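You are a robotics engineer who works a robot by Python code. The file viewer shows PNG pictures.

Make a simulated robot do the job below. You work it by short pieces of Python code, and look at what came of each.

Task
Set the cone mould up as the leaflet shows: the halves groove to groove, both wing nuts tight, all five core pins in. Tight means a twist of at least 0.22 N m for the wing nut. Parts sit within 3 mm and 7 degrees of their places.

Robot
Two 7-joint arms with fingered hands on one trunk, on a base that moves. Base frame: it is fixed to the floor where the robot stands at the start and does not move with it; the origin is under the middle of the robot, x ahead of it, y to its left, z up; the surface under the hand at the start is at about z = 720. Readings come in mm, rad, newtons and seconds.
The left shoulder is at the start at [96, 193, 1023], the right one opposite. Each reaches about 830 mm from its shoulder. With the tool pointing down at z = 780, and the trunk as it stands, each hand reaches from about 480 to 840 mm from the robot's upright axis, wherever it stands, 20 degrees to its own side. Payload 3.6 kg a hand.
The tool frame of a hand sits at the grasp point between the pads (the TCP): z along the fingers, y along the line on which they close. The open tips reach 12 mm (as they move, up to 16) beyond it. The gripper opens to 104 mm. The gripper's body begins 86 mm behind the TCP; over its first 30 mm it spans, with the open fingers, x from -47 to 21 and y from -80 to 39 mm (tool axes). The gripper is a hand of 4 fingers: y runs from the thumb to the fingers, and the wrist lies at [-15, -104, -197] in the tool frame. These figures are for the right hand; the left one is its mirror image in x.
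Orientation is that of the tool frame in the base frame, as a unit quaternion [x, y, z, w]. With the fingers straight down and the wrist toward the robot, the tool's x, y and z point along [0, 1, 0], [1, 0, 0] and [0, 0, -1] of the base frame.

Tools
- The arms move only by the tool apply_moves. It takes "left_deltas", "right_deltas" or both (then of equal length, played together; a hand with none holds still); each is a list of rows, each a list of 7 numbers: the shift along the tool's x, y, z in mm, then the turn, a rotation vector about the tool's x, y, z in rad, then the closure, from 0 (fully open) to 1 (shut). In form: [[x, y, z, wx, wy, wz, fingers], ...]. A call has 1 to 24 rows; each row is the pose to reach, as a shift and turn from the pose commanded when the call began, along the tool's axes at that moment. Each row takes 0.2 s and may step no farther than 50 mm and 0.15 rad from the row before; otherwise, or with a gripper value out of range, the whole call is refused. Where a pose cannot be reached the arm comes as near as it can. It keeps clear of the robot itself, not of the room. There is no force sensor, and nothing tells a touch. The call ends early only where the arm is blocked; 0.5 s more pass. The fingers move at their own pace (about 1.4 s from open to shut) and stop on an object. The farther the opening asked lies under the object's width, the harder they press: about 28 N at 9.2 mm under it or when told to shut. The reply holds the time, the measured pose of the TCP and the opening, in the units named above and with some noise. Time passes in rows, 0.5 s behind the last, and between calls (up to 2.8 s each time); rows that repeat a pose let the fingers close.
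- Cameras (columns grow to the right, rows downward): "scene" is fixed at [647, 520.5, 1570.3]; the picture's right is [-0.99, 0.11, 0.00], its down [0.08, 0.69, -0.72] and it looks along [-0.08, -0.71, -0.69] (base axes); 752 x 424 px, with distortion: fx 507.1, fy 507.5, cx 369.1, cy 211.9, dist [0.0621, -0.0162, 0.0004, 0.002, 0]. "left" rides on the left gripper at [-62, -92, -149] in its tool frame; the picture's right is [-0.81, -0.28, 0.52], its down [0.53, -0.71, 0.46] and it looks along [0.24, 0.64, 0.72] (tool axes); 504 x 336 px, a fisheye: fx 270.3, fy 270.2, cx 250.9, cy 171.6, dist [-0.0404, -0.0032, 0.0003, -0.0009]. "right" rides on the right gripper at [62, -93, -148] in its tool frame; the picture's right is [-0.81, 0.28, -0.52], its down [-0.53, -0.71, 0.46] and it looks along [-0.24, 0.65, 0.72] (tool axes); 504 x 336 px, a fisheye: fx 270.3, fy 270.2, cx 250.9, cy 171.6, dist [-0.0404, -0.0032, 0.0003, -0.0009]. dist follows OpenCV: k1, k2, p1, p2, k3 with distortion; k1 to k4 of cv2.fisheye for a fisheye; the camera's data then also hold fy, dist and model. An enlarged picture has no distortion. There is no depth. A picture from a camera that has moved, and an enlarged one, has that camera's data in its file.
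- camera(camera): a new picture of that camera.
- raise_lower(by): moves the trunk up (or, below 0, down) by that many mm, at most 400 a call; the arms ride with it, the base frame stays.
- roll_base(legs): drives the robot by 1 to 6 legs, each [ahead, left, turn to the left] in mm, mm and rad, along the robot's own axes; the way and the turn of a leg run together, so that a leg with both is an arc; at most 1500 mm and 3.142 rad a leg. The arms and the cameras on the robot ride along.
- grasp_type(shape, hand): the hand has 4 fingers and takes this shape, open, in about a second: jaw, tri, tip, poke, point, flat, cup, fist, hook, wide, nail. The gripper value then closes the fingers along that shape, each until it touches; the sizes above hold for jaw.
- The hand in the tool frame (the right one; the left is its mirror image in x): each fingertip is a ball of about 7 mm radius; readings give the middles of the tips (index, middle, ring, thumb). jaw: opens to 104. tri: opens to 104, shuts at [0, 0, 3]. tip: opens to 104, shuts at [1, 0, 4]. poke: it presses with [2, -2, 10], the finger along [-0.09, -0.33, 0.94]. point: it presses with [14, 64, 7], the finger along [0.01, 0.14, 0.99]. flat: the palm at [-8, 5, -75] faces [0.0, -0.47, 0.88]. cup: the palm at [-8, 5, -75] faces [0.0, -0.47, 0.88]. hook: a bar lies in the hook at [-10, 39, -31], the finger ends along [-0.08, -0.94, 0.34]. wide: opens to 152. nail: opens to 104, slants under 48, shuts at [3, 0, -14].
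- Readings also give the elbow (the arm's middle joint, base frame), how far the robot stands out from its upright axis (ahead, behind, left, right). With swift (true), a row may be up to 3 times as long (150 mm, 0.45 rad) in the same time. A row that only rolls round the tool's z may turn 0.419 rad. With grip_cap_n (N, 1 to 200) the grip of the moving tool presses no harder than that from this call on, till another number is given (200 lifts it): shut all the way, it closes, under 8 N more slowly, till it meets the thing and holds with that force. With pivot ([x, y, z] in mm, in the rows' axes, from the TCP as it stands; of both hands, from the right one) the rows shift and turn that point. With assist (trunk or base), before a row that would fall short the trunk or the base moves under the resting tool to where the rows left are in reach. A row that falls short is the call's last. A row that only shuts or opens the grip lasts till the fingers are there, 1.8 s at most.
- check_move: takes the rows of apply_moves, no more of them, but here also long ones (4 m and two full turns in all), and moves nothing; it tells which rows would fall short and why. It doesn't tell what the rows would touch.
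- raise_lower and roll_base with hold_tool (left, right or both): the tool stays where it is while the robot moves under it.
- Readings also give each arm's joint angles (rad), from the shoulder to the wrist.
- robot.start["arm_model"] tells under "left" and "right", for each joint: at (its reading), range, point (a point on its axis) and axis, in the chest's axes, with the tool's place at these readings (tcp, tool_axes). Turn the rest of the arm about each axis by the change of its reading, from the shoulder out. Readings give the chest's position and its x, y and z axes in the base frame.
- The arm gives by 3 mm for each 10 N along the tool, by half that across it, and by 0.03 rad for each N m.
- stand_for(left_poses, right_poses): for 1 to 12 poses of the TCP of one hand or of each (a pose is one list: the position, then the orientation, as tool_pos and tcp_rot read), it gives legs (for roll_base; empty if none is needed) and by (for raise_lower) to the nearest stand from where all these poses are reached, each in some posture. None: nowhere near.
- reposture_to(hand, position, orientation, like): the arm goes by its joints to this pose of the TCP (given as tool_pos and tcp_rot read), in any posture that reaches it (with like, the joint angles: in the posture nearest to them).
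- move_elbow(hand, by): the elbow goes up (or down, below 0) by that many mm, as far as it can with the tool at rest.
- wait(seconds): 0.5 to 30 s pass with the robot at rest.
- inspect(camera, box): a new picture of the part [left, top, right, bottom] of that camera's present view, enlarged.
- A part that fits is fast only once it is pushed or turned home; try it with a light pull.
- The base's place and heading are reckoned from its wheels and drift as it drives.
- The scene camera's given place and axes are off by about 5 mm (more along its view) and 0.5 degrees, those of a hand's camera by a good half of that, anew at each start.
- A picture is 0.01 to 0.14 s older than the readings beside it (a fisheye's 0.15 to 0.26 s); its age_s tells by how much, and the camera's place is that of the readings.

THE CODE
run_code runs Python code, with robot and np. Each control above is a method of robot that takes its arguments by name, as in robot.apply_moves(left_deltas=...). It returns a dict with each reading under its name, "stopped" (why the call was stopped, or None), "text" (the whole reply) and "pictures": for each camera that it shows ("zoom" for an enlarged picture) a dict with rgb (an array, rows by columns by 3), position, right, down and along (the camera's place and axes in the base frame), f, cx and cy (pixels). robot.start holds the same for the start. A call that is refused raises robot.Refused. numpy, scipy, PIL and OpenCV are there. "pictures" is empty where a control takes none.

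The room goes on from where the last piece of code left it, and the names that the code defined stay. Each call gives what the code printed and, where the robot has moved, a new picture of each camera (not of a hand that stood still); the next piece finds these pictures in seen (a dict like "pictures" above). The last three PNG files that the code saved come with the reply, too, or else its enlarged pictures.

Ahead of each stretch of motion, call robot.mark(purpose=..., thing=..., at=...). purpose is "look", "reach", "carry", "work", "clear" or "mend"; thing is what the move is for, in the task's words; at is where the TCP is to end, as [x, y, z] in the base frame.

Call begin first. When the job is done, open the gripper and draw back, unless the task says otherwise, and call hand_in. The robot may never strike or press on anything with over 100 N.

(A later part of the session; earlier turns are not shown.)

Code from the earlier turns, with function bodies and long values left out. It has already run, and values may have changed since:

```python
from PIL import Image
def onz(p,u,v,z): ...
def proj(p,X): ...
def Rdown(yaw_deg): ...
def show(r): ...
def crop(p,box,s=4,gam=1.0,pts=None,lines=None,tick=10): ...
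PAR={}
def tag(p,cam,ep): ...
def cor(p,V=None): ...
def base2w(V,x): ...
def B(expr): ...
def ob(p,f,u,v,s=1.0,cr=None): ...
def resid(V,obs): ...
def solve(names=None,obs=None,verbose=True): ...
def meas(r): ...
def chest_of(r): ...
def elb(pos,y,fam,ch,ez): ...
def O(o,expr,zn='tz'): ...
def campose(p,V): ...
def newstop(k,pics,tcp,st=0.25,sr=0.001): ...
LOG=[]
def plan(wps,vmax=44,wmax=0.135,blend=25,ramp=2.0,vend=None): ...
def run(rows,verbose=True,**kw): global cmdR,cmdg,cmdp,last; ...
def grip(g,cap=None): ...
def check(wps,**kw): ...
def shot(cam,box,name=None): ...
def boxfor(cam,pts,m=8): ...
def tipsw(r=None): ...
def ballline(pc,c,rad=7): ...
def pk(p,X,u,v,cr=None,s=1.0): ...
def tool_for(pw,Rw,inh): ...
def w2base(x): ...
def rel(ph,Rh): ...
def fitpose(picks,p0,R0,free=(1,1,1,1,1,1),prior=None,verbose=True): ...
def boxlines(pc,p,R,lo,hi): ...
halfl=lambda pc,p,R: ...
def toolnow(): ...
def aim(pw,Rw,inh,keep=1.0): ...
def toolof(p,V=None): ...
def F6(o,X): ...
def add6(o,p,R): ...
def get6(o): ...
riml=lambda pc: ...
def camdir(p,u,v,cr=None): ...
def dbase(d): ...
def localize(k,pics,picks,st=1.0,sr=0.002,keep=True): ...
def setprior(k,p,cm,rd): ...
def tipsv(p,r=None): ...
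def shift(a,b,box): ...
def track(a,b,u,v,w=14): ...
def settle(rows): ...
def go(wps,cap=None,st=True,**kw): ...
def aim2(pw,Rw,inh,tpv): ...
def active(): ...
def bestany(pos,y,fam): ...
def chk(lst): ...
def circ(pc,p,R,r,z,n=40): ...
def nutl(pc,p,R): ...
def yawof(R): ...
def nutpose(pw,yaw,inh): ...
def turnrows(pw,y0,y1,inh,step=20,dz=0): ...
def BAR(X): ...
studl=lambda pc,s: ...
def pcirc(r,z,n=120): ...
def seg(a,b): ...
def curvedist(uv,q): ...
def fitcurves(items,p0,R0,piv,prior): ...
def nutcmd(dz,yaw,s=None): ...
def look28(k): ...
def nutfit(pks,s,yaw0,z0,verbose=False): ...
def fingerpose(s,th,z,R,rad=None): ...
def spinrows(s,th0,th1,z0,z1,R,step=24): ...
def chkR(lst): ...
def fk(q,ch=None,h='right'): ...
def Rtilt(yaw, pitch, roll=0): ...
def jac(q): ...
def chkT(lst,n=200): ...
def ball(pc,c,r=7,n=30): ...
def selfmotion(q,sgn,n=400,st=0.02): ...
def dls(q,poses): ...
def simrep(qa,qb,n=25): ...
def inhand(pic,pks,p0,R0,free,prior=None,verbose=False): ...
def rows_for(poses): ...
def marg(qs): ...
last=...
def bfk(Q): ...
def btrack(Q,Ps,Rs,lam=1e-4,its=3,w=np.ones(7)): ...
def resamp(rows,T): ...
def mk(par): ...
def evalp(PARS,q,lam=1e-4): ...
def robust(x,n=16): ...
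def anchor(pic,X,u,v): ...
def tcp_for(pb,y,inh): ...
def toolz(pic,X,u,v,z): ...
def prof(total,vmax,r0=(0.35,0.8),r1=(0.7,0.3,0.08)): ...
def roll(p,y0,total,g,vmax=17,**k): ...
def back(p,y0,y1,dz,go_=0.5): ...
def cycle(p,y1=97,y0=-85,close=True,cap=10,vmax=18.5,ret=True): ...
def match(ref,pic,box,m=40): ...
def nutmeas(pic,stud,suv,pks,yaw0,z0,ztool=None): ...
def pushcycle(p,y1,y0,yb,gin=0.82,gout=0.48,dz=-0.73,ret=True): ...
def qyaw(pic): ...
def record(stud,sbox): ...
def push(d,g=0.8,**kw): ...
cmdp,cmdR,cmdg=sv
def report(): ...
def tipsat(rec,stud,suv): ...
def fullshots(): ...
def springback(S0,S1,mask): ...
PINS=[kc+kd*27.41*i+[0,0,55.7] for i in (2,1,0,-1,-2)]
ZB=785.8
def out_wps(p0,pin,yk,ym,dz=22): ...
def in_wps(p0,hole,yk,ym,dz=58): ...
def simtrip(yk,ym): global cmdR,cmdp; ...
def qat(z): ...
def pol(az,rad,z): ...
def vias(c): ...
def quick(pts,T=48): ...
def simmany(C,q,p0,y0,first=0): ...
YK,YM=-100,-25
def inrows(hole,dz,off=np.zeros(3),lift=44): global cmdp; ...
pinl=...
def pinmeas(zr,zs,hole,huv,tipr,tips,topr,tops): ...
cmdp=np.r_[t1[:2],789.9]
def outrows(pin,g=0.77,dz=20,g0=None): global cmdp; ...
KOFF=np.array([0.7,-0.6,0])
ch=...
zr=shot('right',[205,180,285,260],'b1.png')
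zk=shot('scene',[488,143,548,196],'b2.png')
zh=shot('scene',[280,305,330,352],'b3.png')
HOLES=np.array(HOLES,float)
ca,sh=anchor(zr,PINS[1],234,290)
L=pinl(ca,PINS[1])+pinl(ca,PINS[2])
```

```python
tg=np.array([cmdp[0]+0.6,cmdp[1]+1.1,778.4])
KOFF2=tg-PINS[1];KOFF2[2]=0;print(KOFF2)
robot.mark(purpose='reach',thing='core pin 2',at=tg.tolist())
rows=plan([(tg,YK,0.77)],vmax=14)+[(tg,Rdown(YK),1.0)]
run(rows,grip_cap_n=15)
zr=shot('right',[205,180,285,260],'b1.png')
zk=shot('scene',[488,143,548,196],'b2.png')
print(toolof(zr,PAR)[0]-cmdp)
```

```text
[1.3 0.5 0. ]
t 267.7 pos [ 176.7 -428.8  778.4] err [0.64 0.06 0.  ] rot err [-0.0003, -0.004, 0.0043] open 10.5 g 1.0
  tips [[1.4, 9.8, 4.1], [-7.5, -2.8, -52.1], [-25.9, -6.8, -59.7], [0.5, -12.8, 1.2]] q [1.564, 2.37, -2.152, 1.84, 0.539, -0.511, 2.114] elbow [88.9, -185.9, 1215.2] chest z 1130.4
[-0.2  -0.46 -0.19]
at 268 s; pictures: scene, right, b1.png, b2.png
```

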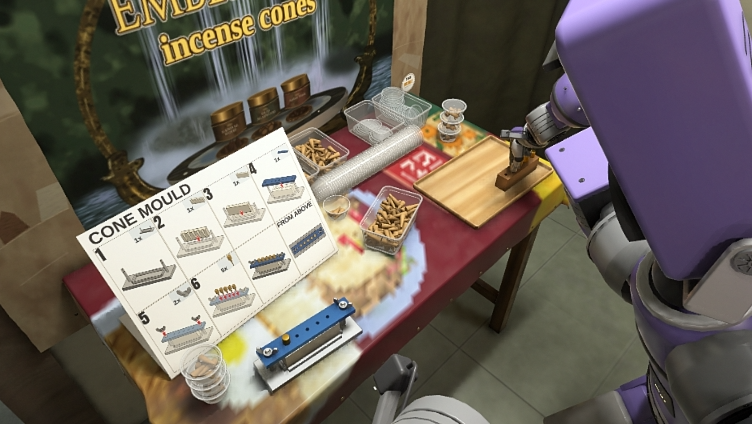

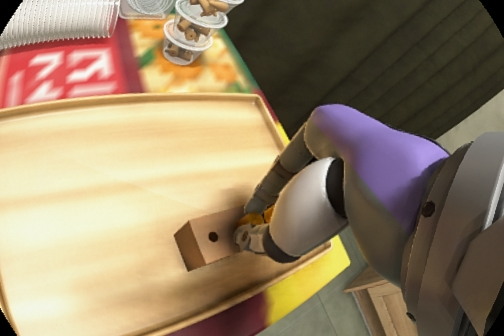

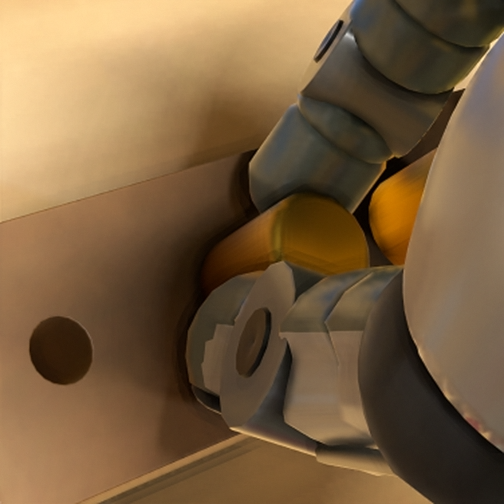

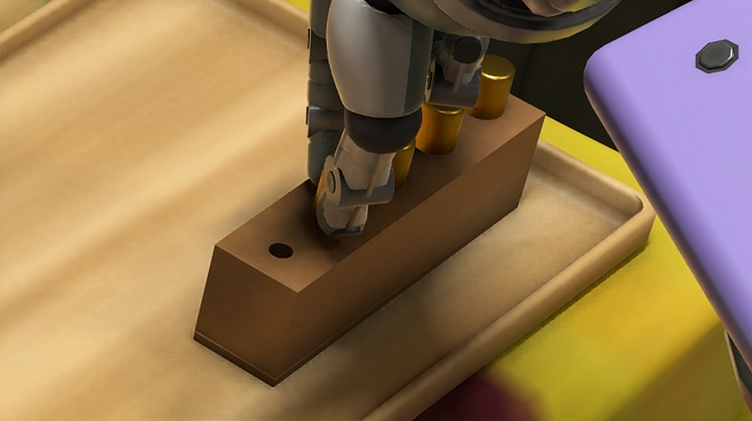

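```python
for L_ in LOG[-14:]:
    r_=L_[3];print(round(r_['time'],1),np.round(L_[0],1),round(L_[2],2),r_['right_opening'],r_['right_fingertips'][0],r_['right_fingertips'][3])
rows=settle(inrows(HOLES[1],59,off=np.array([0.3,1.2,0])))
print(len(rows))
for r_ in rows: print(np.round(r_[0],1),round(yawof(r_[1]),1))
print(chkT([(p,R) for p,R,g in rows][:24],400))
```

```text
240.0 [ 197.6 -413.9  778.4] 1.0 7.6 [0.9, 11.6, 3.7] [0.0, -12.3, 3.4]
245.1 [736.4  28.1 844.8] 1 9.0 [0.9, 11.6, 3.7] [0.0, -12.3, 3.4]
246.3 [736.9  30.  831.8] 1 8.2 [0.9, 11.6, 3.7] [0.0, -12.3, 3.4]
247.6 [736.4  30.  799.6] 1 7.0 [0.9, 11.6, 3.7] [0.2, -11.0, 3.1]
248.8 [736.4  30.  794.6] 1 6.9 [0.9, 10.9, 3.9] [-0.3, -10.2, 3.2]
249.9 [736.4  30.  801.5] 1 7.7 [0.9, 10.9, 3.9] [0.0, -10.5, 3.3]
251.4 [736.4  30.  789.9] 1 3.8 [1.8, 7.1, 3.2] [7.2, -2.8, 2.0]
252.8 [736.4  30.  800.7] 1 1.5 [3.1, -0.2, 1.5] [-3.0, 3.1, -0.8]
254.4 [736.8  36.5 801. ] 0.7 33.0 [0.4, 23.5, 3.9] [-0.1, -23.9, 2.9]
258.1 [768.3  45.2 805.2] 0.8 18.9 [1.3, 15.7, 4.0] [-1.6, -16.6, 3.3]
259.4 [768.3  45.2 805.2] 0.8 18.6 [1.3, 15.7, 4.0] [-7.4, -18.1, 2.4]
260.4 [768.3  45.2 805.2] 0.56 47.6 [-0.3, 30.9, 4.4] [0.4, -32.3, 2.7]
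265.3 [ 175.5 -430.   796.7] 0.77 24.7 [-0.6, 19.2, 3.9] [0.3, -19.8, 3.0]
267.7 [ 176.1 -428.9  778.4] 1.0 10.5 [1.4, 9.8, 4.1] [0.5, -12.8, 1.2]
23
[ 176.1 -428.9  783.4] -100.0
[ 176.1 -428.9  794.4] -100.0
[ 176.1 -428.9  808.4] -100.0
[ 179.5 -427.   829.3] -99.7
[ 211.1 -414.9  848.8] -96.7
[ 253.3 -407.9  851.6] -92.3
[ 295.7 -401.1  854.1] -88.0
[ 338.1 -394.3  856.5] -83.6
[ 376.5 -378.8  859.1] -79.2
[ 409.  -350.8  861.9] -74.6
[ 441.4 -322.7  864.7] -70.1
[ 473.9 -294.6  867.5] -65.6
[ 506.3 -266.6  870.3] -61.0
[ 538.6 -238.4  873. ] -56.5
[ 565.7 -205.4  873. ] -51.9
[ 590.  -169.9  871.6] -47.3
[ 614.2 -134.5  870.1] -42.7
[638.5 -99.  868.7] -38.1
[662.8 -63.5 867.2] -33.5
[687.1 -28.1 865.7] -29.0
[710.2   4.1 855.1] -25.6
[718.6  14.6 845. ] -25.0
[718.7  14.8 844.8] -25.0
every row is in reach
at 268 s; pictures: scene
```

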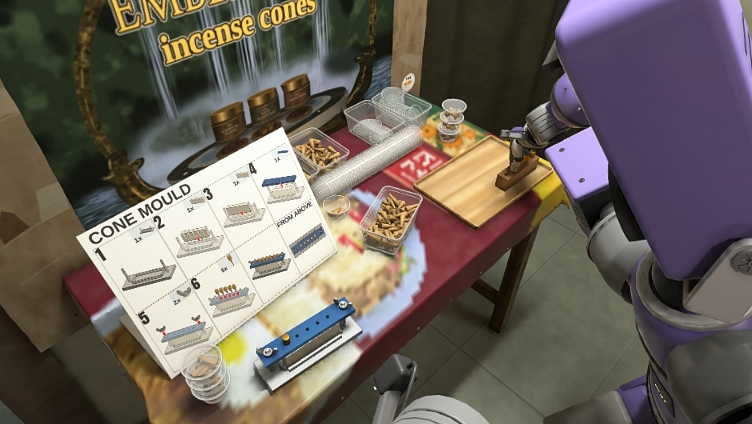

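```python
off=np.array([0.8,1.0,0])
rows=settle(inrows(HOLES[1],59,off=off))
robot.mark(purpose='carry',thing='core pin 2',at=(HOLES[1]+off+[0,0,13.5]).tolist())
run(rows)
zr=shot('right',[180,185,270,275],'b1.png')
zs=shot('scene',[275,290,325,352],'b2.png')
print(zr['rgb'].shape,zs['rgb'].shape)
print(proj(cor(zr),HOLES),proj(cor(zs),HOLES))
```

```text
t 272.8 pos [719.9  15.3 846.2] err [0.67 0.7  1.4 ] rot err [0.0028, -0.0006, -0.0028] open 10.5 g 1
  tips [[1.4, 9.8, 4.1], [-7.9, -2.2, -59.0], [-24.6, -3.9, -65.1], [-0.5, -11.9, 2.1]] q [1.335, 0.876, -0.866, 2.077, 0.529, -1.686, 1.297] elbow [438.7, -176.0, 981.6] chest z 1130.7
(504, 504, 3) (421, 752, 3)
[[160.99 196.15]
 [227.88 310.06]
 [296.75 427.35]
 [367.51 548.57]
 [440.21 673.32]] [[283.64 356.02]
 [355.64 310.81]
 [426.08 266.58]
 [495.24 223.4 ]
 [562.8  181.29]]
at 273 s; pictures: scene, right, b1.png, b2.png
```

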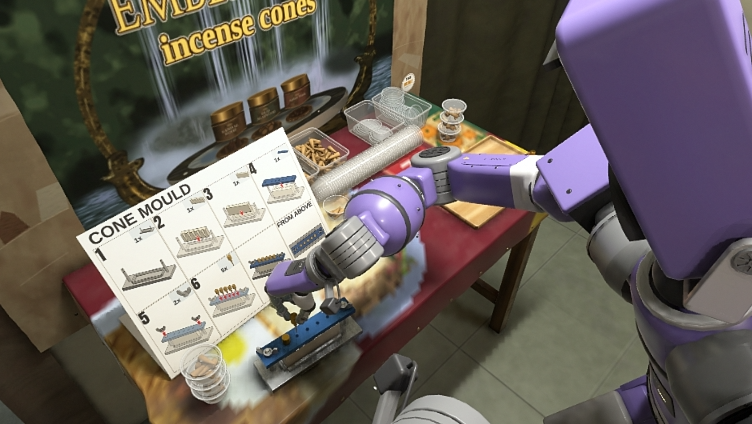

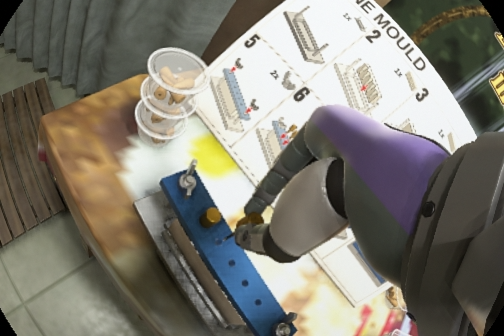

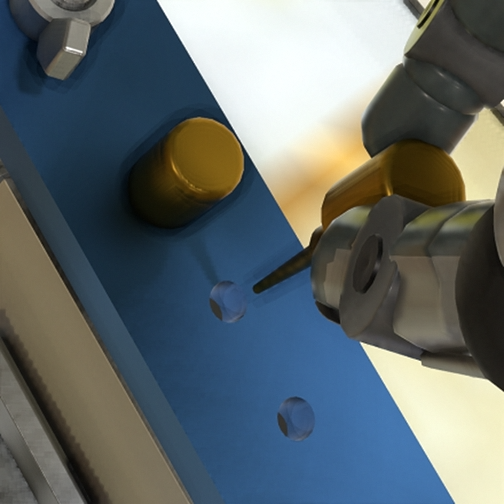

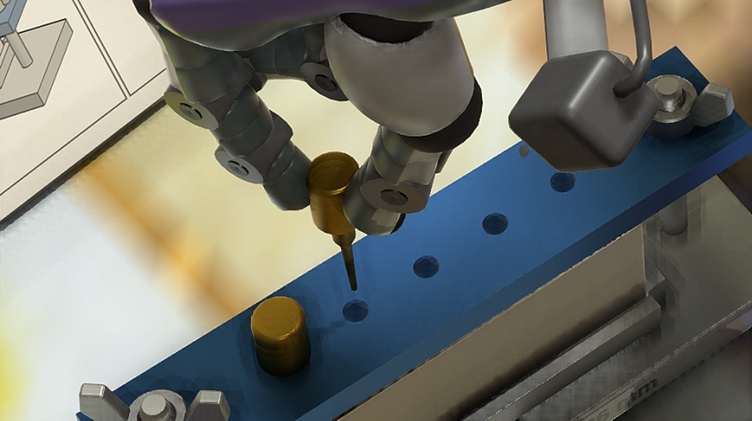

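```python
hv=lambda c,h:[circ(c,h,np.eye(3),3.5,0),proj(c,[h,h+[0,0,62]])]
ca,sh=anchor(zr,HOLES[1],227.5,301.5)
A=crop(zr,[190,120,480,340],3,0.7,lines=hv(ca,HOLES[1])+pinl(ca,HOLES[1]+[0,0,62]))
B=crop(zs,[270,130,450,340],4,0.7,lines=hv(cor(zs),HOLES[1])+pinl(cor(zs),HOLES[1]+[0,0,62]))
A.save('b1.png');B.save('b2.png')
```

```text
at 273 s; pictures: b1.png, b2.png
```

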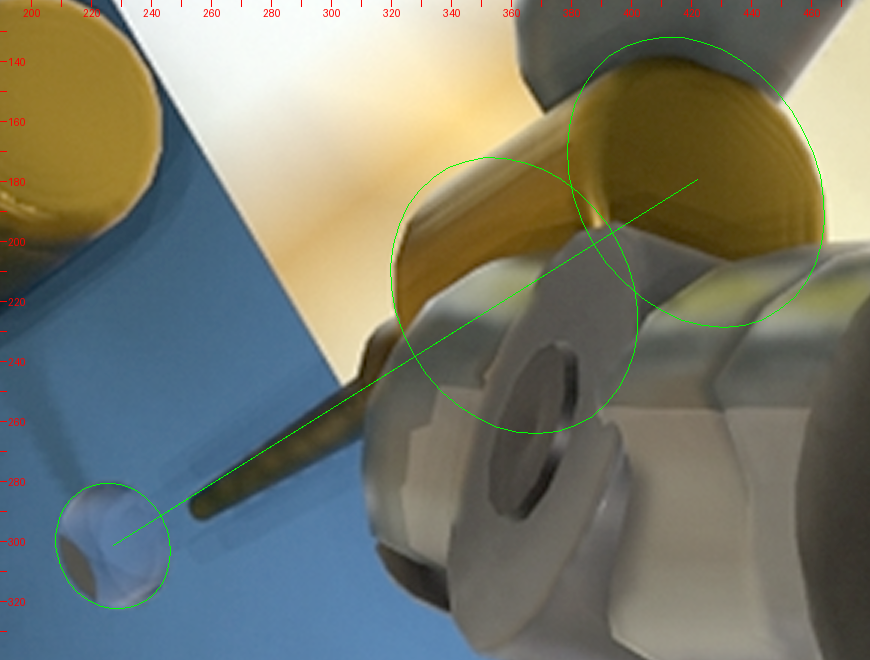

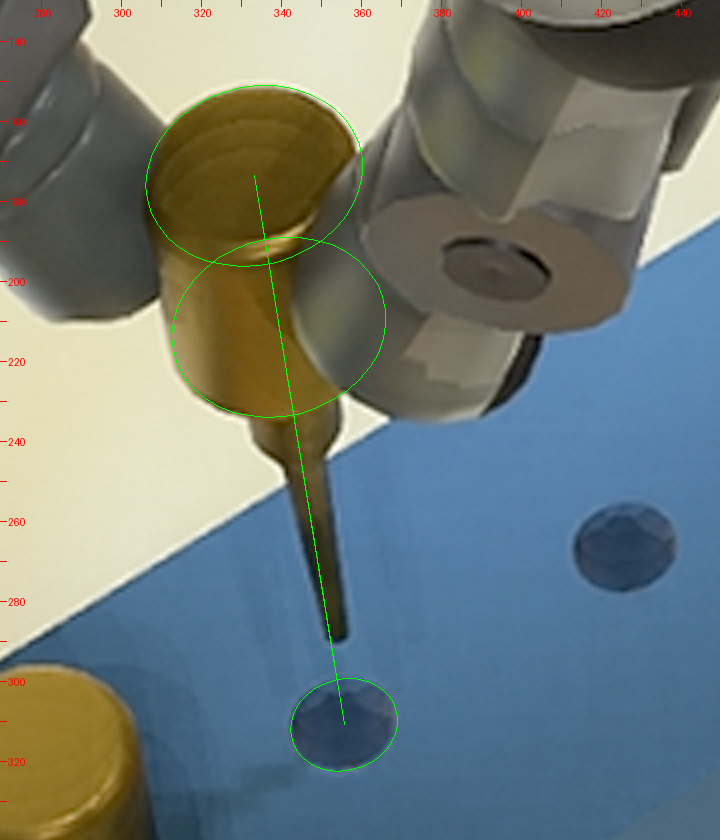

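```python
T,H_,tp=pinmeas(zr,zs,HOLES[1],(227.5,301.5),(256.3,288.6),(353.5,288),(420,184),(333,173))
```

```text
tip-hole [-0.32 -0.81  9.37] [0.0, 0.0] top-hole [ 0.17 -1.1  60.18] [0.3, 0.3] length 50.8 
 tool-cmd [-0.22 -1.2  -0.43] tip in tool [-1.11 -0.66 49.2 ] top in tool [-0.98  0.02 -1.61]
at 273 s; pictures: none, as the robot has not moved
```

```python
xy=cmdp[:2]+[0.1,0.9]
robot.mark(purpose='carry',thing='core pin 2',at=[xy[0],xy[1],799.7])
R_=Rdown(YM)
run([(np.r_[xy,z],R_,1.0) for z in (841,834,826,817,809,803.5,800.5,799.7)])
zr=shot('right',[180,185,270,275],'b1.png')
zs=shot('scene',[275,290,325,352],'b2.png')
print(toolof(zr,PAR)[0]-cmdp)
```

```text
t 274.6 pos [719.9  17.4 799.3] err [ 0.57  1.9  -0.4 ] rot err [0.0021, -0.0034, -0.0028] open 9.9 g 1.0
  tips [[1.4, 9.8, 4.1], [-7.9, -2.2, -59.0], [-24.6, -3.9, -65.1], [-0.5, -11.9, 2.1]] q [1.265, 0.869, -0.925, 2.023, 0.445, -1.581, 1.332] elbow [430.1, -172.5, 965.1] chest z 1130.4
[ 0.07 -1.23  0.28]
at 275 s; pictures: scene, right, b1.png, b2.png
```

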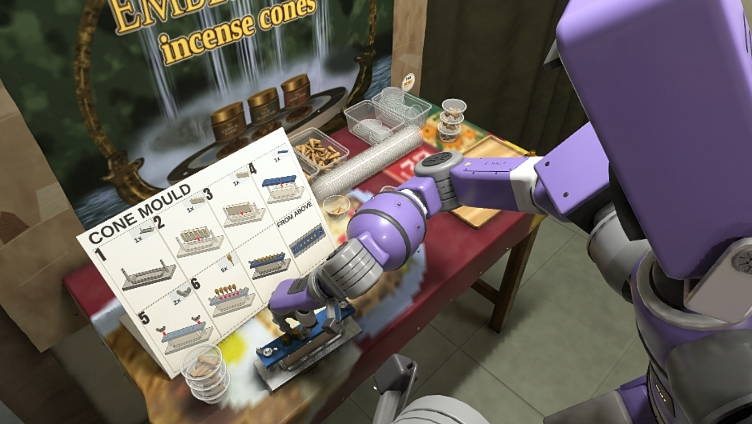

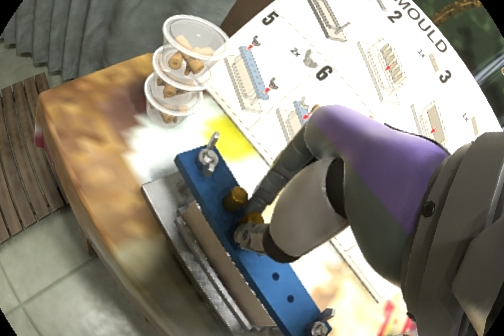

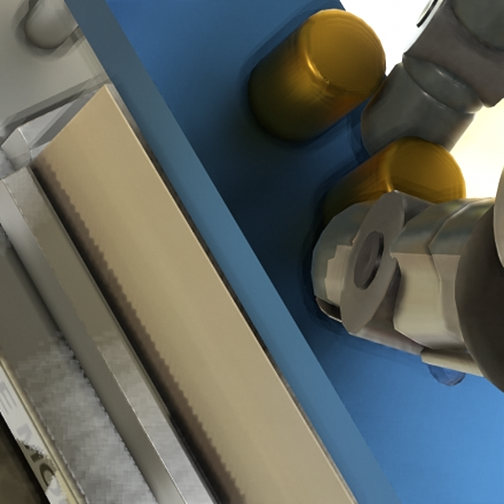

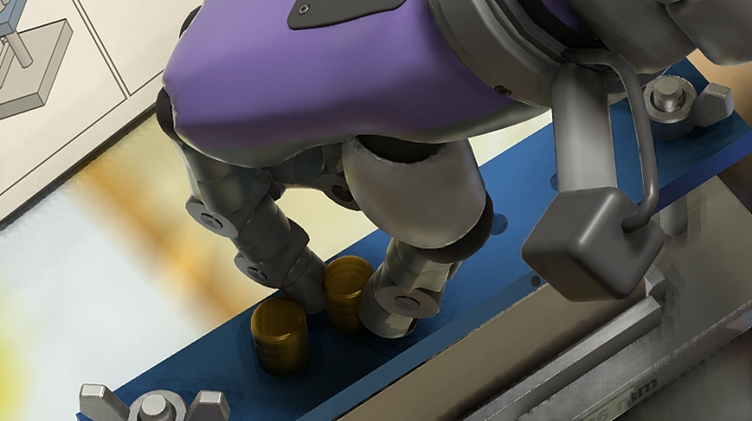

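```python
KOFF=np.array([1.5,1.0,0])
robot.mark(purpose='clear',thing='core pin 2',at=(cmdp+[0,0,22]).tolist())
p0=cmdp.copy()
rows=settle(outrows(PINS[2]+KOFF,dz=16,g0=0.77))
print(len(rows),chkT([(p,R) for p,R,g in rows][:24],400))
for r_ in rows[:5]+rows[-4:]: print(np.round(r_[0],1),round(yawof(r_[1]),1),r_[2])
```

```text
22 every row is in reach
[719.3  15.5 806.7] -25.0 0.77
[719.3  15.5 821.7] -25.0 0.77
[711.7   4.7 837.1] -27.9 0.77
[688.7 -28.4 843.3] -32.2 0.77
[663.9 -64.2 844.8] -36.3 0.77
[ 207.7 -429.1  813.8] -95.7 0.77
[ 167.4 -439.8  804.9] -99.3 0.77
[ 154.3 -444.4  796.8] -100.0 0.77
[ 154.1 -444.5  796.7] -100.0 0.77
at 275 s; pictures: scene
```

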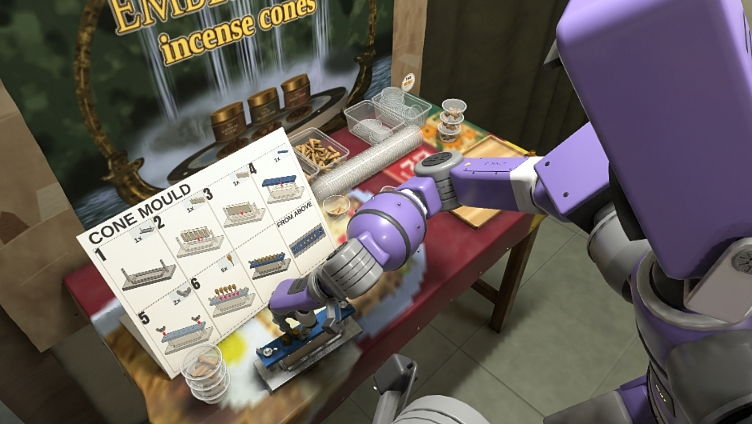

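```python
robot.mark(purpose='clear',thing='core pin 2',at=cmdp.tolist())
run([(cmdp.copy(),cmdR,0.77)])
rows=settle(outrows(PINS[2]+KOFF,dz=16,g0=0.77))
robot.mark(purpose='reach',thing='core pin 3',at=(PINS[2]+KOFF+[0,0,-2.3]).tolist())
run(rows)
zr=shot('right',[205,180,285,260])
zh=shot('scene',[280,305,330,352],'b3.png')
pu=proj(cor(zr),[PINS[2]])[0];print(pu)
crop(zr,[100,160,440,400],3,0.7,lines=pinl(cor(zr),PINS[2])+pinl(cor(zr),PINS[3])).save('b1.png')
print(toolof(zr,PAR)[0]-cmdp)
```

```text
t 276.1 pos [719.8  17.4 798.9] err [ 0.47  1.9  -0.8 ] rot err [0.0021, -0.0034, -0.0028] open 25.5 g 0.77
  tips [[-0.3, 19.0, 4.3], [-8.5, -3.8, -50.6], [-25.8, -6.9, -55.4], [0.0, -20.1, 2.4]] q [1.265, 0.869, -0.925, 2.023, 0.447, -1.58, 1.332] elbow [430.1, -172.5, 965.1] chest z 1130.4
t 281.0 pos [ 155.  -443.4  795.9] err [ 0.9  1.1 -0.8] rot err [0.0023, 0.0038, 0.0003] open 25.2 g 0.77
  tips [[0.3, 18.6, 4.8], [-9.2, -3.9, -48.6], [-25.8, -6.9, -55.4], [0.0, -20.1, 2.4]] q [1.388, 2.334, -2.143, 1.775, 0.478, -0.358, 2.285] elbow [114.9, -192.9, 1240.2] chest z 1129.8
[263.15 292.77]
[ 1.14 -1.58 -2.04]
at 281 s; pictures: scene, right, b3.png, b1.png
```

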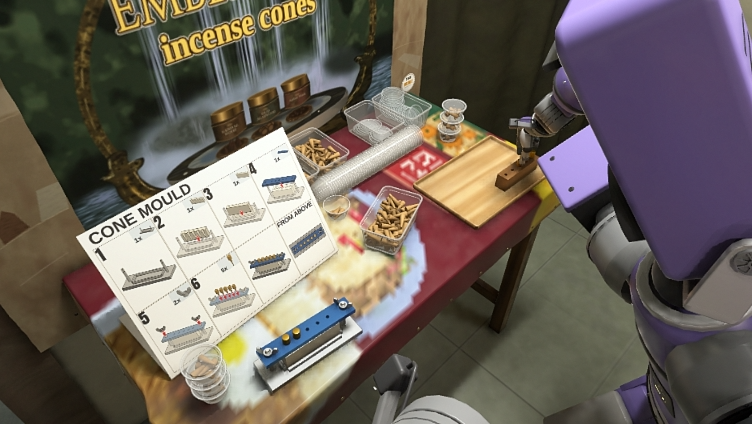

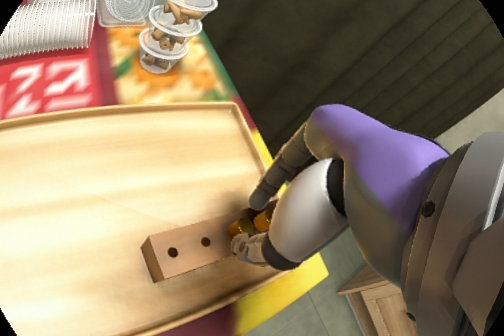

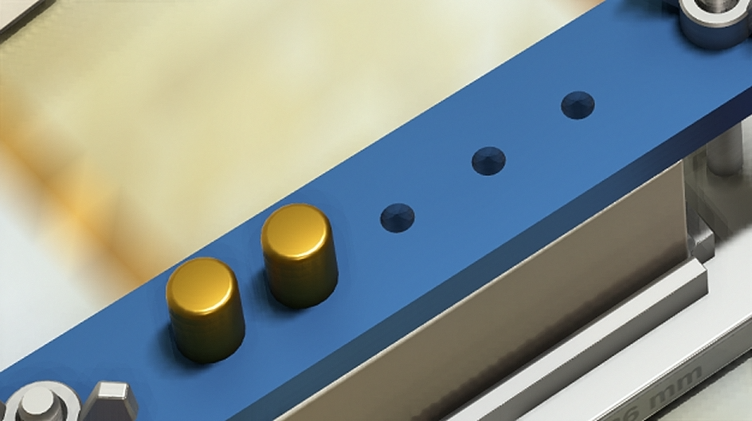

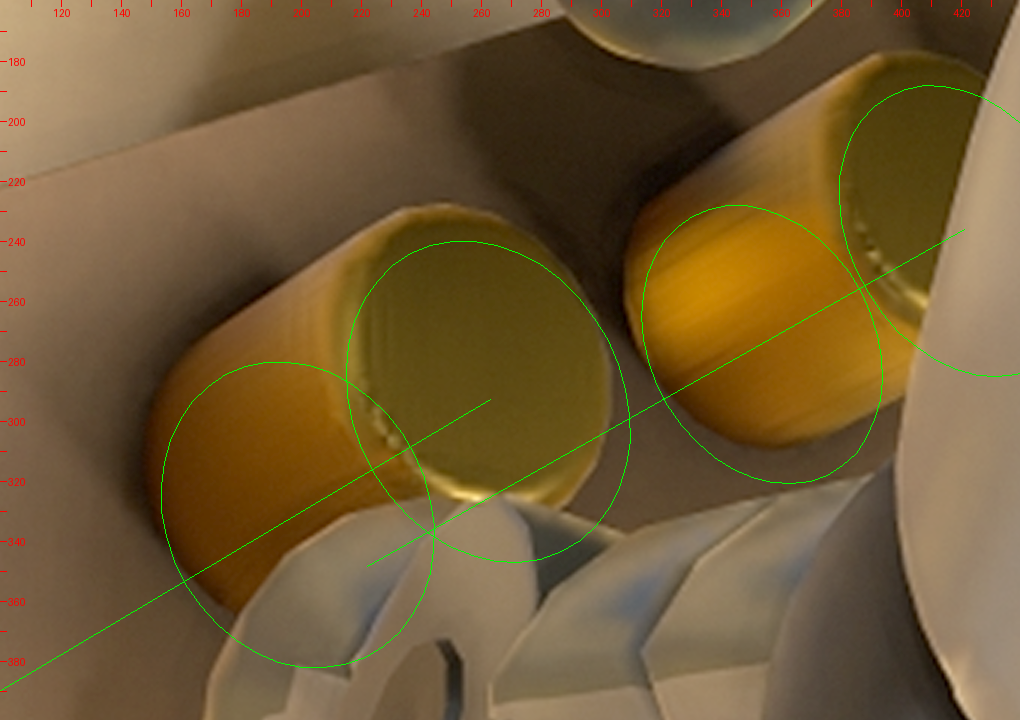

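```python
for z in (796.7,795.5):
    tp,tR=toolz(zr,PINS[2],257,280,z);print(z,tp-PINS[2],tR.T@(PINS[2]-tp))
zk=shot('scene',[488,143,548,196],'b2.png')
```

```text
796.7 [ 2.55  1.78 16.  ] [-2.17  2.19 16.01]
795.5 [ 1.95  1.17 14.8 ] [-1.68  1.48 14.8 ]
at 281 s; pictures: b2.png
```

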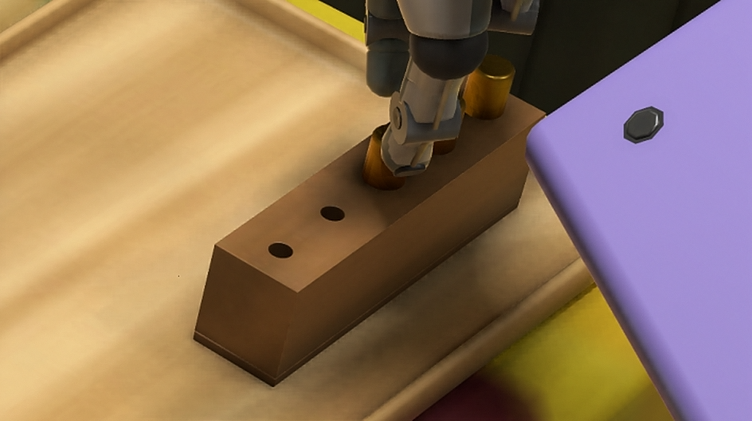

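```python
tg=np.array([cmdp[0]-0.9,cmdp[1]+0.0,778.4]);print(tg-PINS[2])
robot.mark(purpose='reach',thing='core pin 3',at=tg.tolist())
rows=plan([(tg,YK,0.77)],vmax=14)+[(tg,Rdown(YK),1.0)]
run(rows,grip_cap_n=15)
zr=shot('right',[205,180,285,260],'b1.png')
zk=shot('scene',[488,143,548,196],'b2.png')
rows=settle(inrows(HOLES[2],59,off=np.array([0.5,1.9,0])))
print(len(rows),chkT([(p,R) for p,R,g in rows][:24],400))
```

```text
[ 0.6  1.  -2.3]
t 283.5 pos [ 153.3 -443.8  777.6] err [ 0.1  0.7 -0.8] rot err [0.0023, 0.0038, 0.0003] open 7.5 g 1.0
  tips [[6.3, 9.1, 3.1], [-9.7, -3.1, -52.5], [-25.2, -6.5, -61.0], [-3.2, -12.0, 1.5]] q [1.459, 2.311, -2.194, 1.749, 0.445, -0.38, 2.29] elbow [111.0, -196.1, 1222.7] chest z 1129.8
23 every row is in reach
at 283 s; pictures: scene, right, b1.png, b2.png
```

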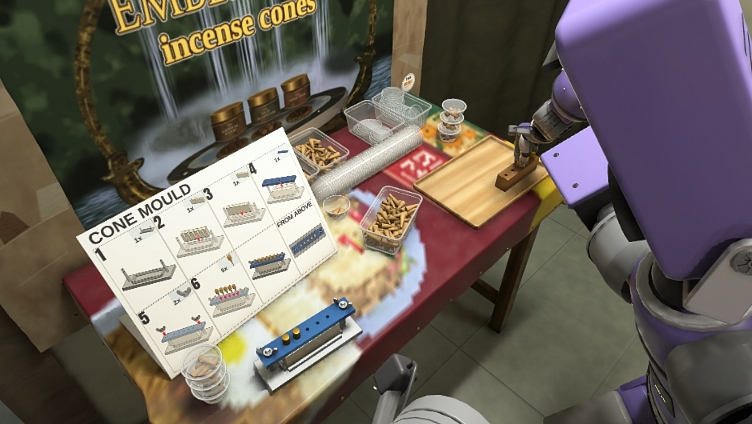

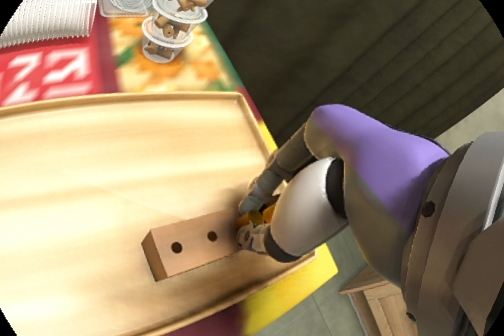

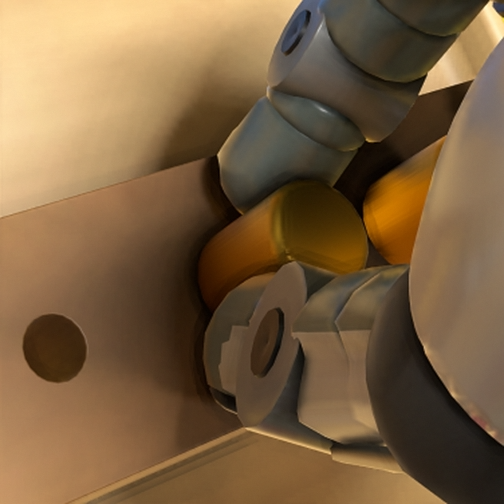

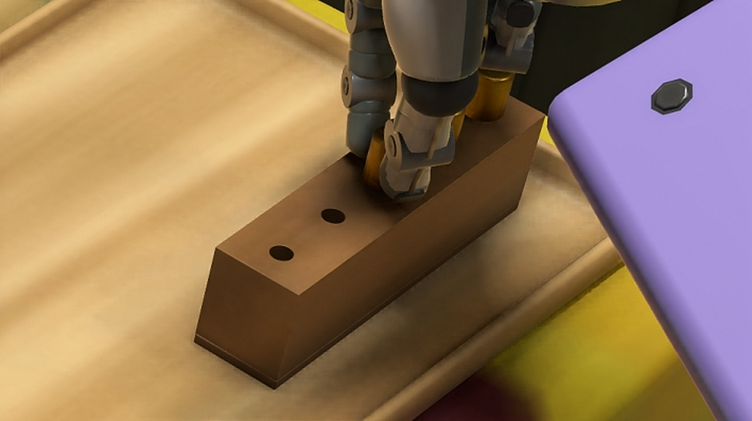

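```python
for k in range(3):
    r=robot.camera(camera='right');print(r.get('time'),r.get('right_fingertips'),r.get('right_opening'))
print(r['text'][:600])
z2=shot('right',[205,180,285,260],'b1.png')
```

```text
None None None
None None None
None None None
taken
at 283 s; pictures: b1.png
```

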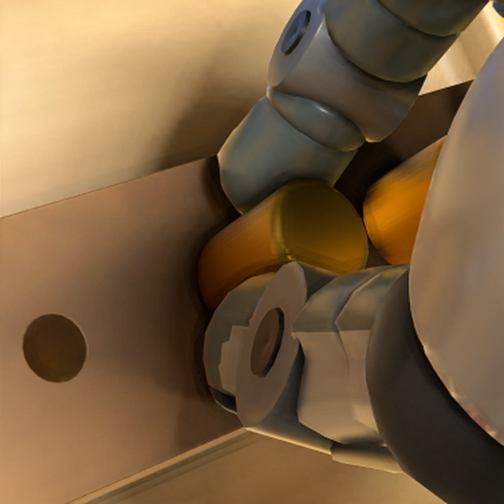

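```python
robot.mark(purpose='carry',thing='core pin 3',at=(HOLES[2]+[0,0,13.5]).tolist())
pG=cmdp.copy()
run([(pG+[0,0,z],cmdR,1.0) for z in (4,12,18)],grip_cap_n=8)
zr=shot('right',[205,180,285,260],'b1.png')
zk=shot('scene',[488,143,548,196],'b2.png')
```

```text
t 284.6 pos [ 153.6 -443.8  796.1] err [ 0.4  0.7 -0.3] rot err [0.0022, 0.0018, 0.0003] open 7.7 g 1.0
  tips [[1.4, 11.6, 3.8], [-9.4, -2.1, -58.9], [-25.5, -3.7, -65.5], [3.0, -13.3, 2.6]] q [1.386, 2.337, -2.142, 1.777, 0.483, -0.356, 2.278] elbow [113.3, -191.4, 1239.6] chest z 1129.8
at 285 s; pictures: scene, right, b1.png, b2.png
```

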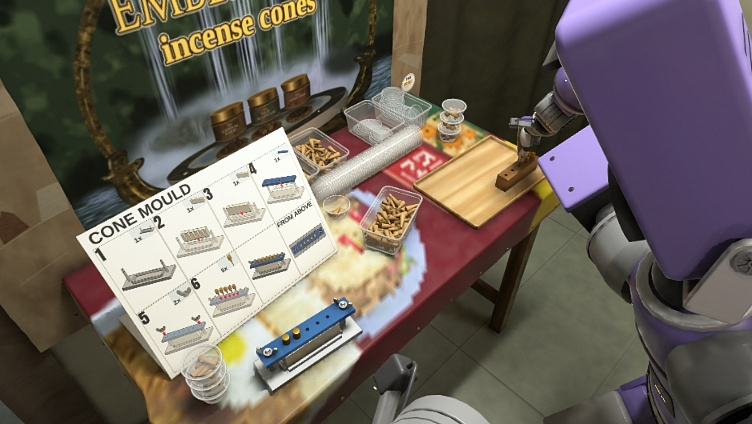

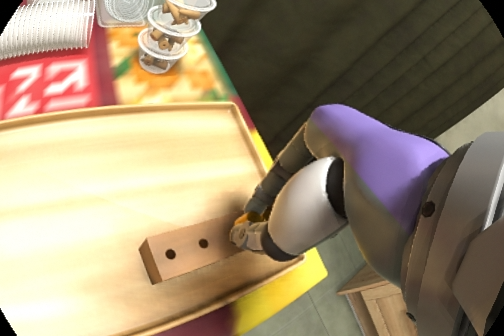

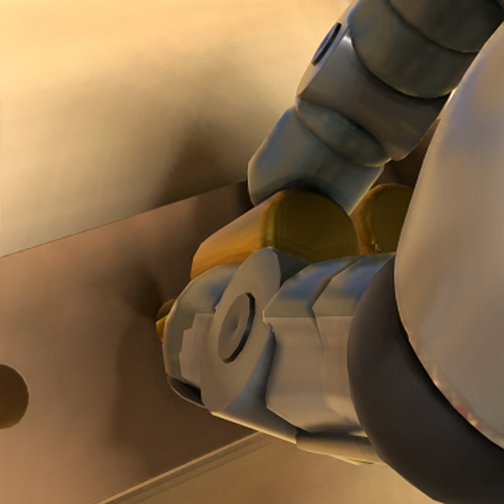

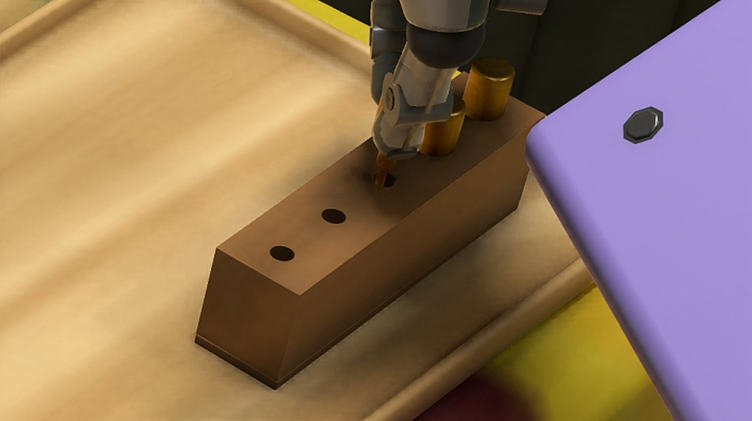

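```python
off=np.array([0.0,0.4,0])
cur=cmdp.copy();cmdp=pG.copy()
rows=inrows(HOLES[2],59,off=off)[2:];cmdp=cur
rows=[(pG+[0,0,23],cmdR,1.0),(pG+[0,0,33],cmdR,1.0)]+rows[1:]
rows=settle(rows)
for r_ in rows[:5]+rows[-4:]: print(np.round(r_[0],1),round(yawof(r_[1]),1),r_[2])
t_=chkT([(p,R) for p,R,g in rows][:24],400);print(len(rows),t_)
if t_.startswith('every'):
    run(rows)
    zr=shot('right',[180,185,270,275])
    zs=shot('scene',[281,286,331,348])
    print(proj(cor(zr),HOLES),proj(cor(zs),HOLES))
    Image.fromarray(zr['rgb']).save('b1.png');Image.fromarray(zs['rgb']).save('b2.png')
```

```text
[ 153.2 -444.5  801.4] -100.0 1.0
[ 153.2 -444.5  811.4] -100.0 1.0
[ 156.7 -442.6  829.4] -99.7 1.0
[ 188.5 -429.6  848.8] -96.8 1.0
[ 230.5 -420.1  851.2] -93.0 1.0
[668.7 -41.3 865.8] -29.2 1.0
[691.2  -8.4 855.2] -25.6 1.0
[699.6   2.2 845. ] -25.0 1
[699.7   2.4 844.8] -25.0 1
22 every row is in reach
t 289.6 pos [699.8   4.5 844.1] err [ 0.08  2.12 -0.7 ] rot err [-0.0028, 0.0006, -0.0028] open 7.6 g 1
  tips [[1.1, 10.3, 3.6], [-9.4, -2.1, -58.9], [-25.5, -3.7, -65.5], [0.3, -12.9, 3.3]] q [-0.445, 2.354, 0.564, 2.152, 0.857, -1.051, 2.035] elbow [479.3, -157.2, 1222.0] chest z 1127.6
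[[ 97.93  75.34]
 [162.13 185.8 ]
 [228.19 299.45]
 [295.96 416.78]
 [365.52 537.39]] [[242.64 382.82]
 [314.64 337.61]
 [385.08 293.38]
 [454.24 250.2 ]
 [521.8  208.09]]
at 290 s; pictures: scene, right, b1.png, b2.png
```

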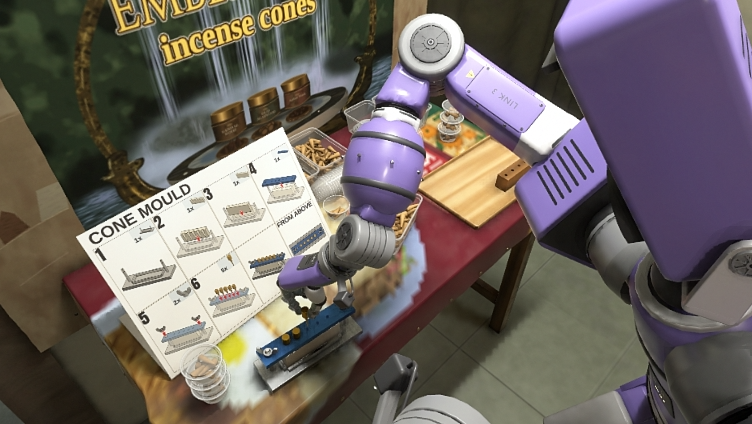

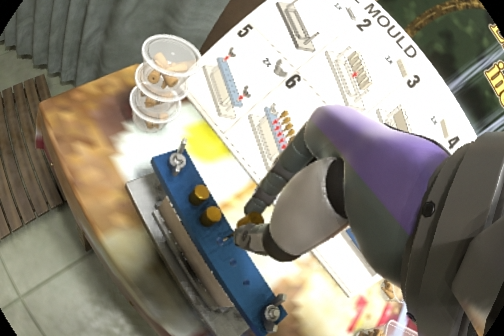

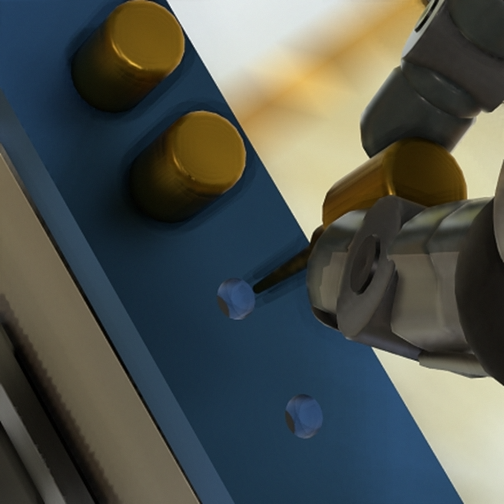

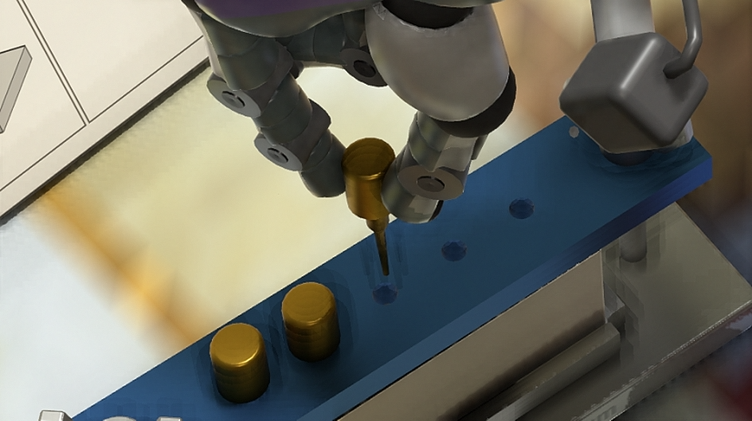

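```python
i=2
ca,sh=anchor(zr,HOLES[i],236,298.5)
A=crop(zr,[190,120,480,340],3,0.7,lines=hv(ca,HOLES[i])+pinl(ca,HOLES[i]+[0,0,60]))
B=crop(zs,[300,115,480,325],4,0.7,lines=hv(cor(zs),HOLES[i])+pinl(cor(zs),HOLES[i]+[0,0,60]))
A.save('b1.png');B.save('b2.png')
```

```text
at 290 s; pictures: b1.png, b2.png
```

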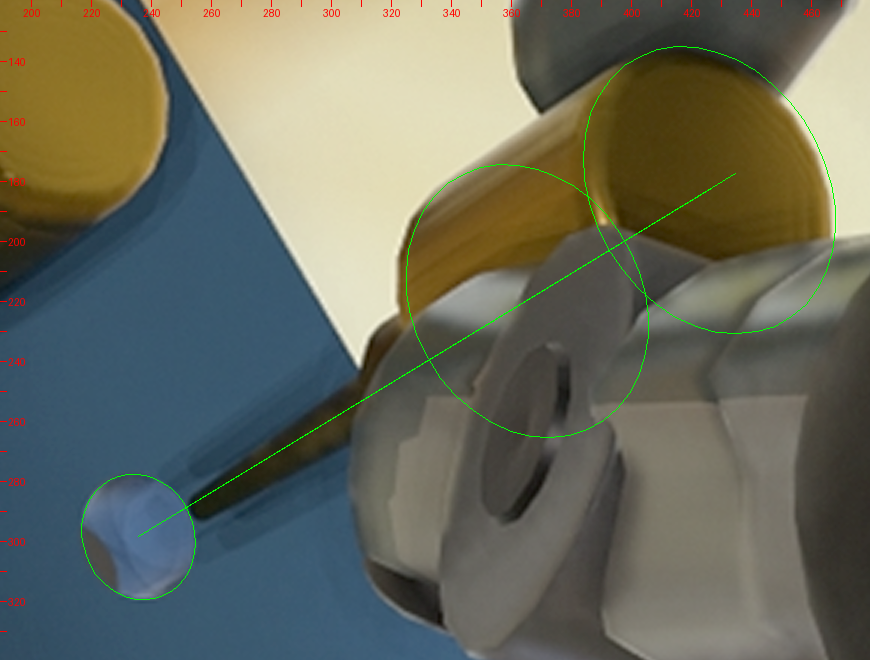

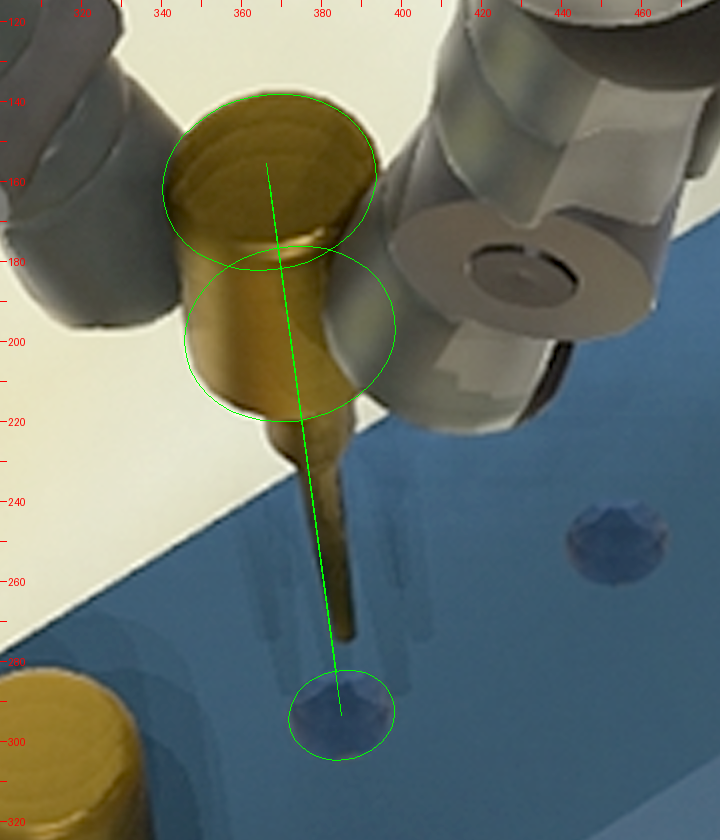

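```python
T,H_,tp=pinmeas(zr,zs,HOLES[2],(236,298.5),(256.5,288.3),(385.3,272.5),(422.5,183),(367.5,159))
xy=cmdp[:2]+[0.3,0.1]
robot.mark(purpose='carry',thing='core pin 3',at=[xy[0],xy[1],800.2])
R_=Rdown(YM)
run([(np.r_[xy,z],R_,1.0) for z in (841,834,826,817,809,804,801,800.2)])
zr=shot('right',[180,185,270,275],'b1.png')
zs=shot('scene',[281,286,331,348],'b2.png')
KOFF=np.array([0.9,1.4,0])
rows=settle(outrows(PINS[3]+KOFF,dz=16,g0=0.77))
print(len(rows),chkT([(p,R) for p,R,g in rows][:24],600))
```

```text
tip-hole [-1.07  1.26 10.92] [0.4, 0.4] top-hole [-0.23  0.58 60.53] [0.4, 0.4] length 49.6 
 tool-cmd [ 0.17  1.29 -0.65] tip in tool [-0.74 -1.11 47.43] top in tool [-1.18  0.11 -2.18]
t 291.3 pos [700.3   3.6 800.2] err [0.28 1.12 0.  ] rot err [-0.0017, -0.0011, -0.0028] open 7.6 g 1.0
  tips [[1.1, 10.3, 3.6], [-9.4, -2.1, -58.9], [-25.5, -3.7, -65.5], [0.3, -12.9, 3.3]] q [-0.623, 2.337, 0.623, 2.103, 0.728, -1.073, 2.084] elbow [492.6, -160.0, 1182.4] chest z 1128.9
22 every row is in reach
at 291 s; pictures: scene, right, b1.png, b2.png
```

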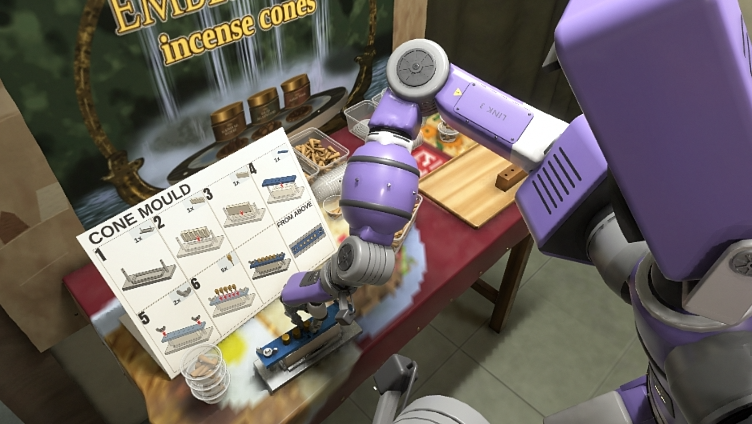

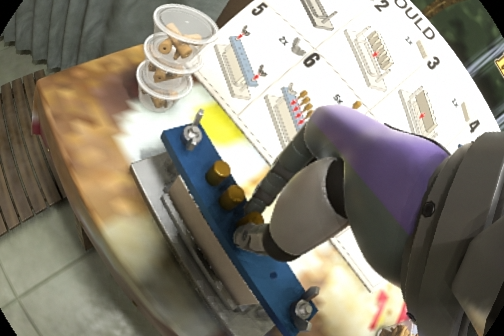

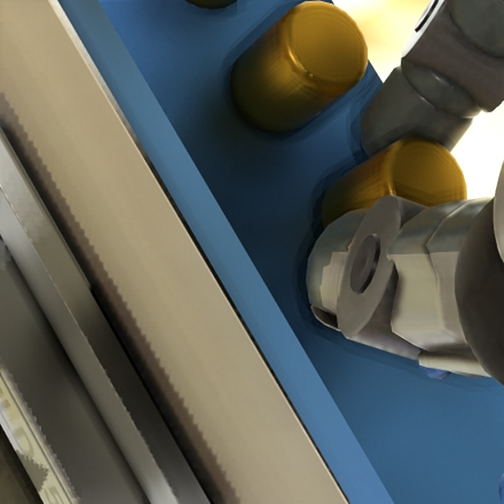

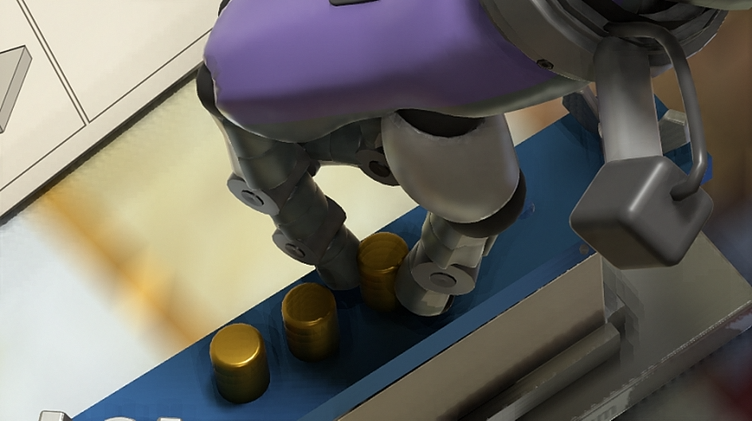

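```python
tops=[h+[0,0,16.5] for h in HOLES]
ca,sh=anchor(zr,tops[1],323,42)
A=crop(zr,[200,0,490,260],3,0.7,lines=pinl(ca,tops[1])+pinl(ca,tops[2]))
B=crop(zs,[190,210,460,420],4,0.7,lines=sum([pinl(cor(zs),t) for t in tops[:3]],[]))
A.save('b1.png');B.save('b2.png')
```

```text
at 291 s; pictures: b1.png, b2.png
```

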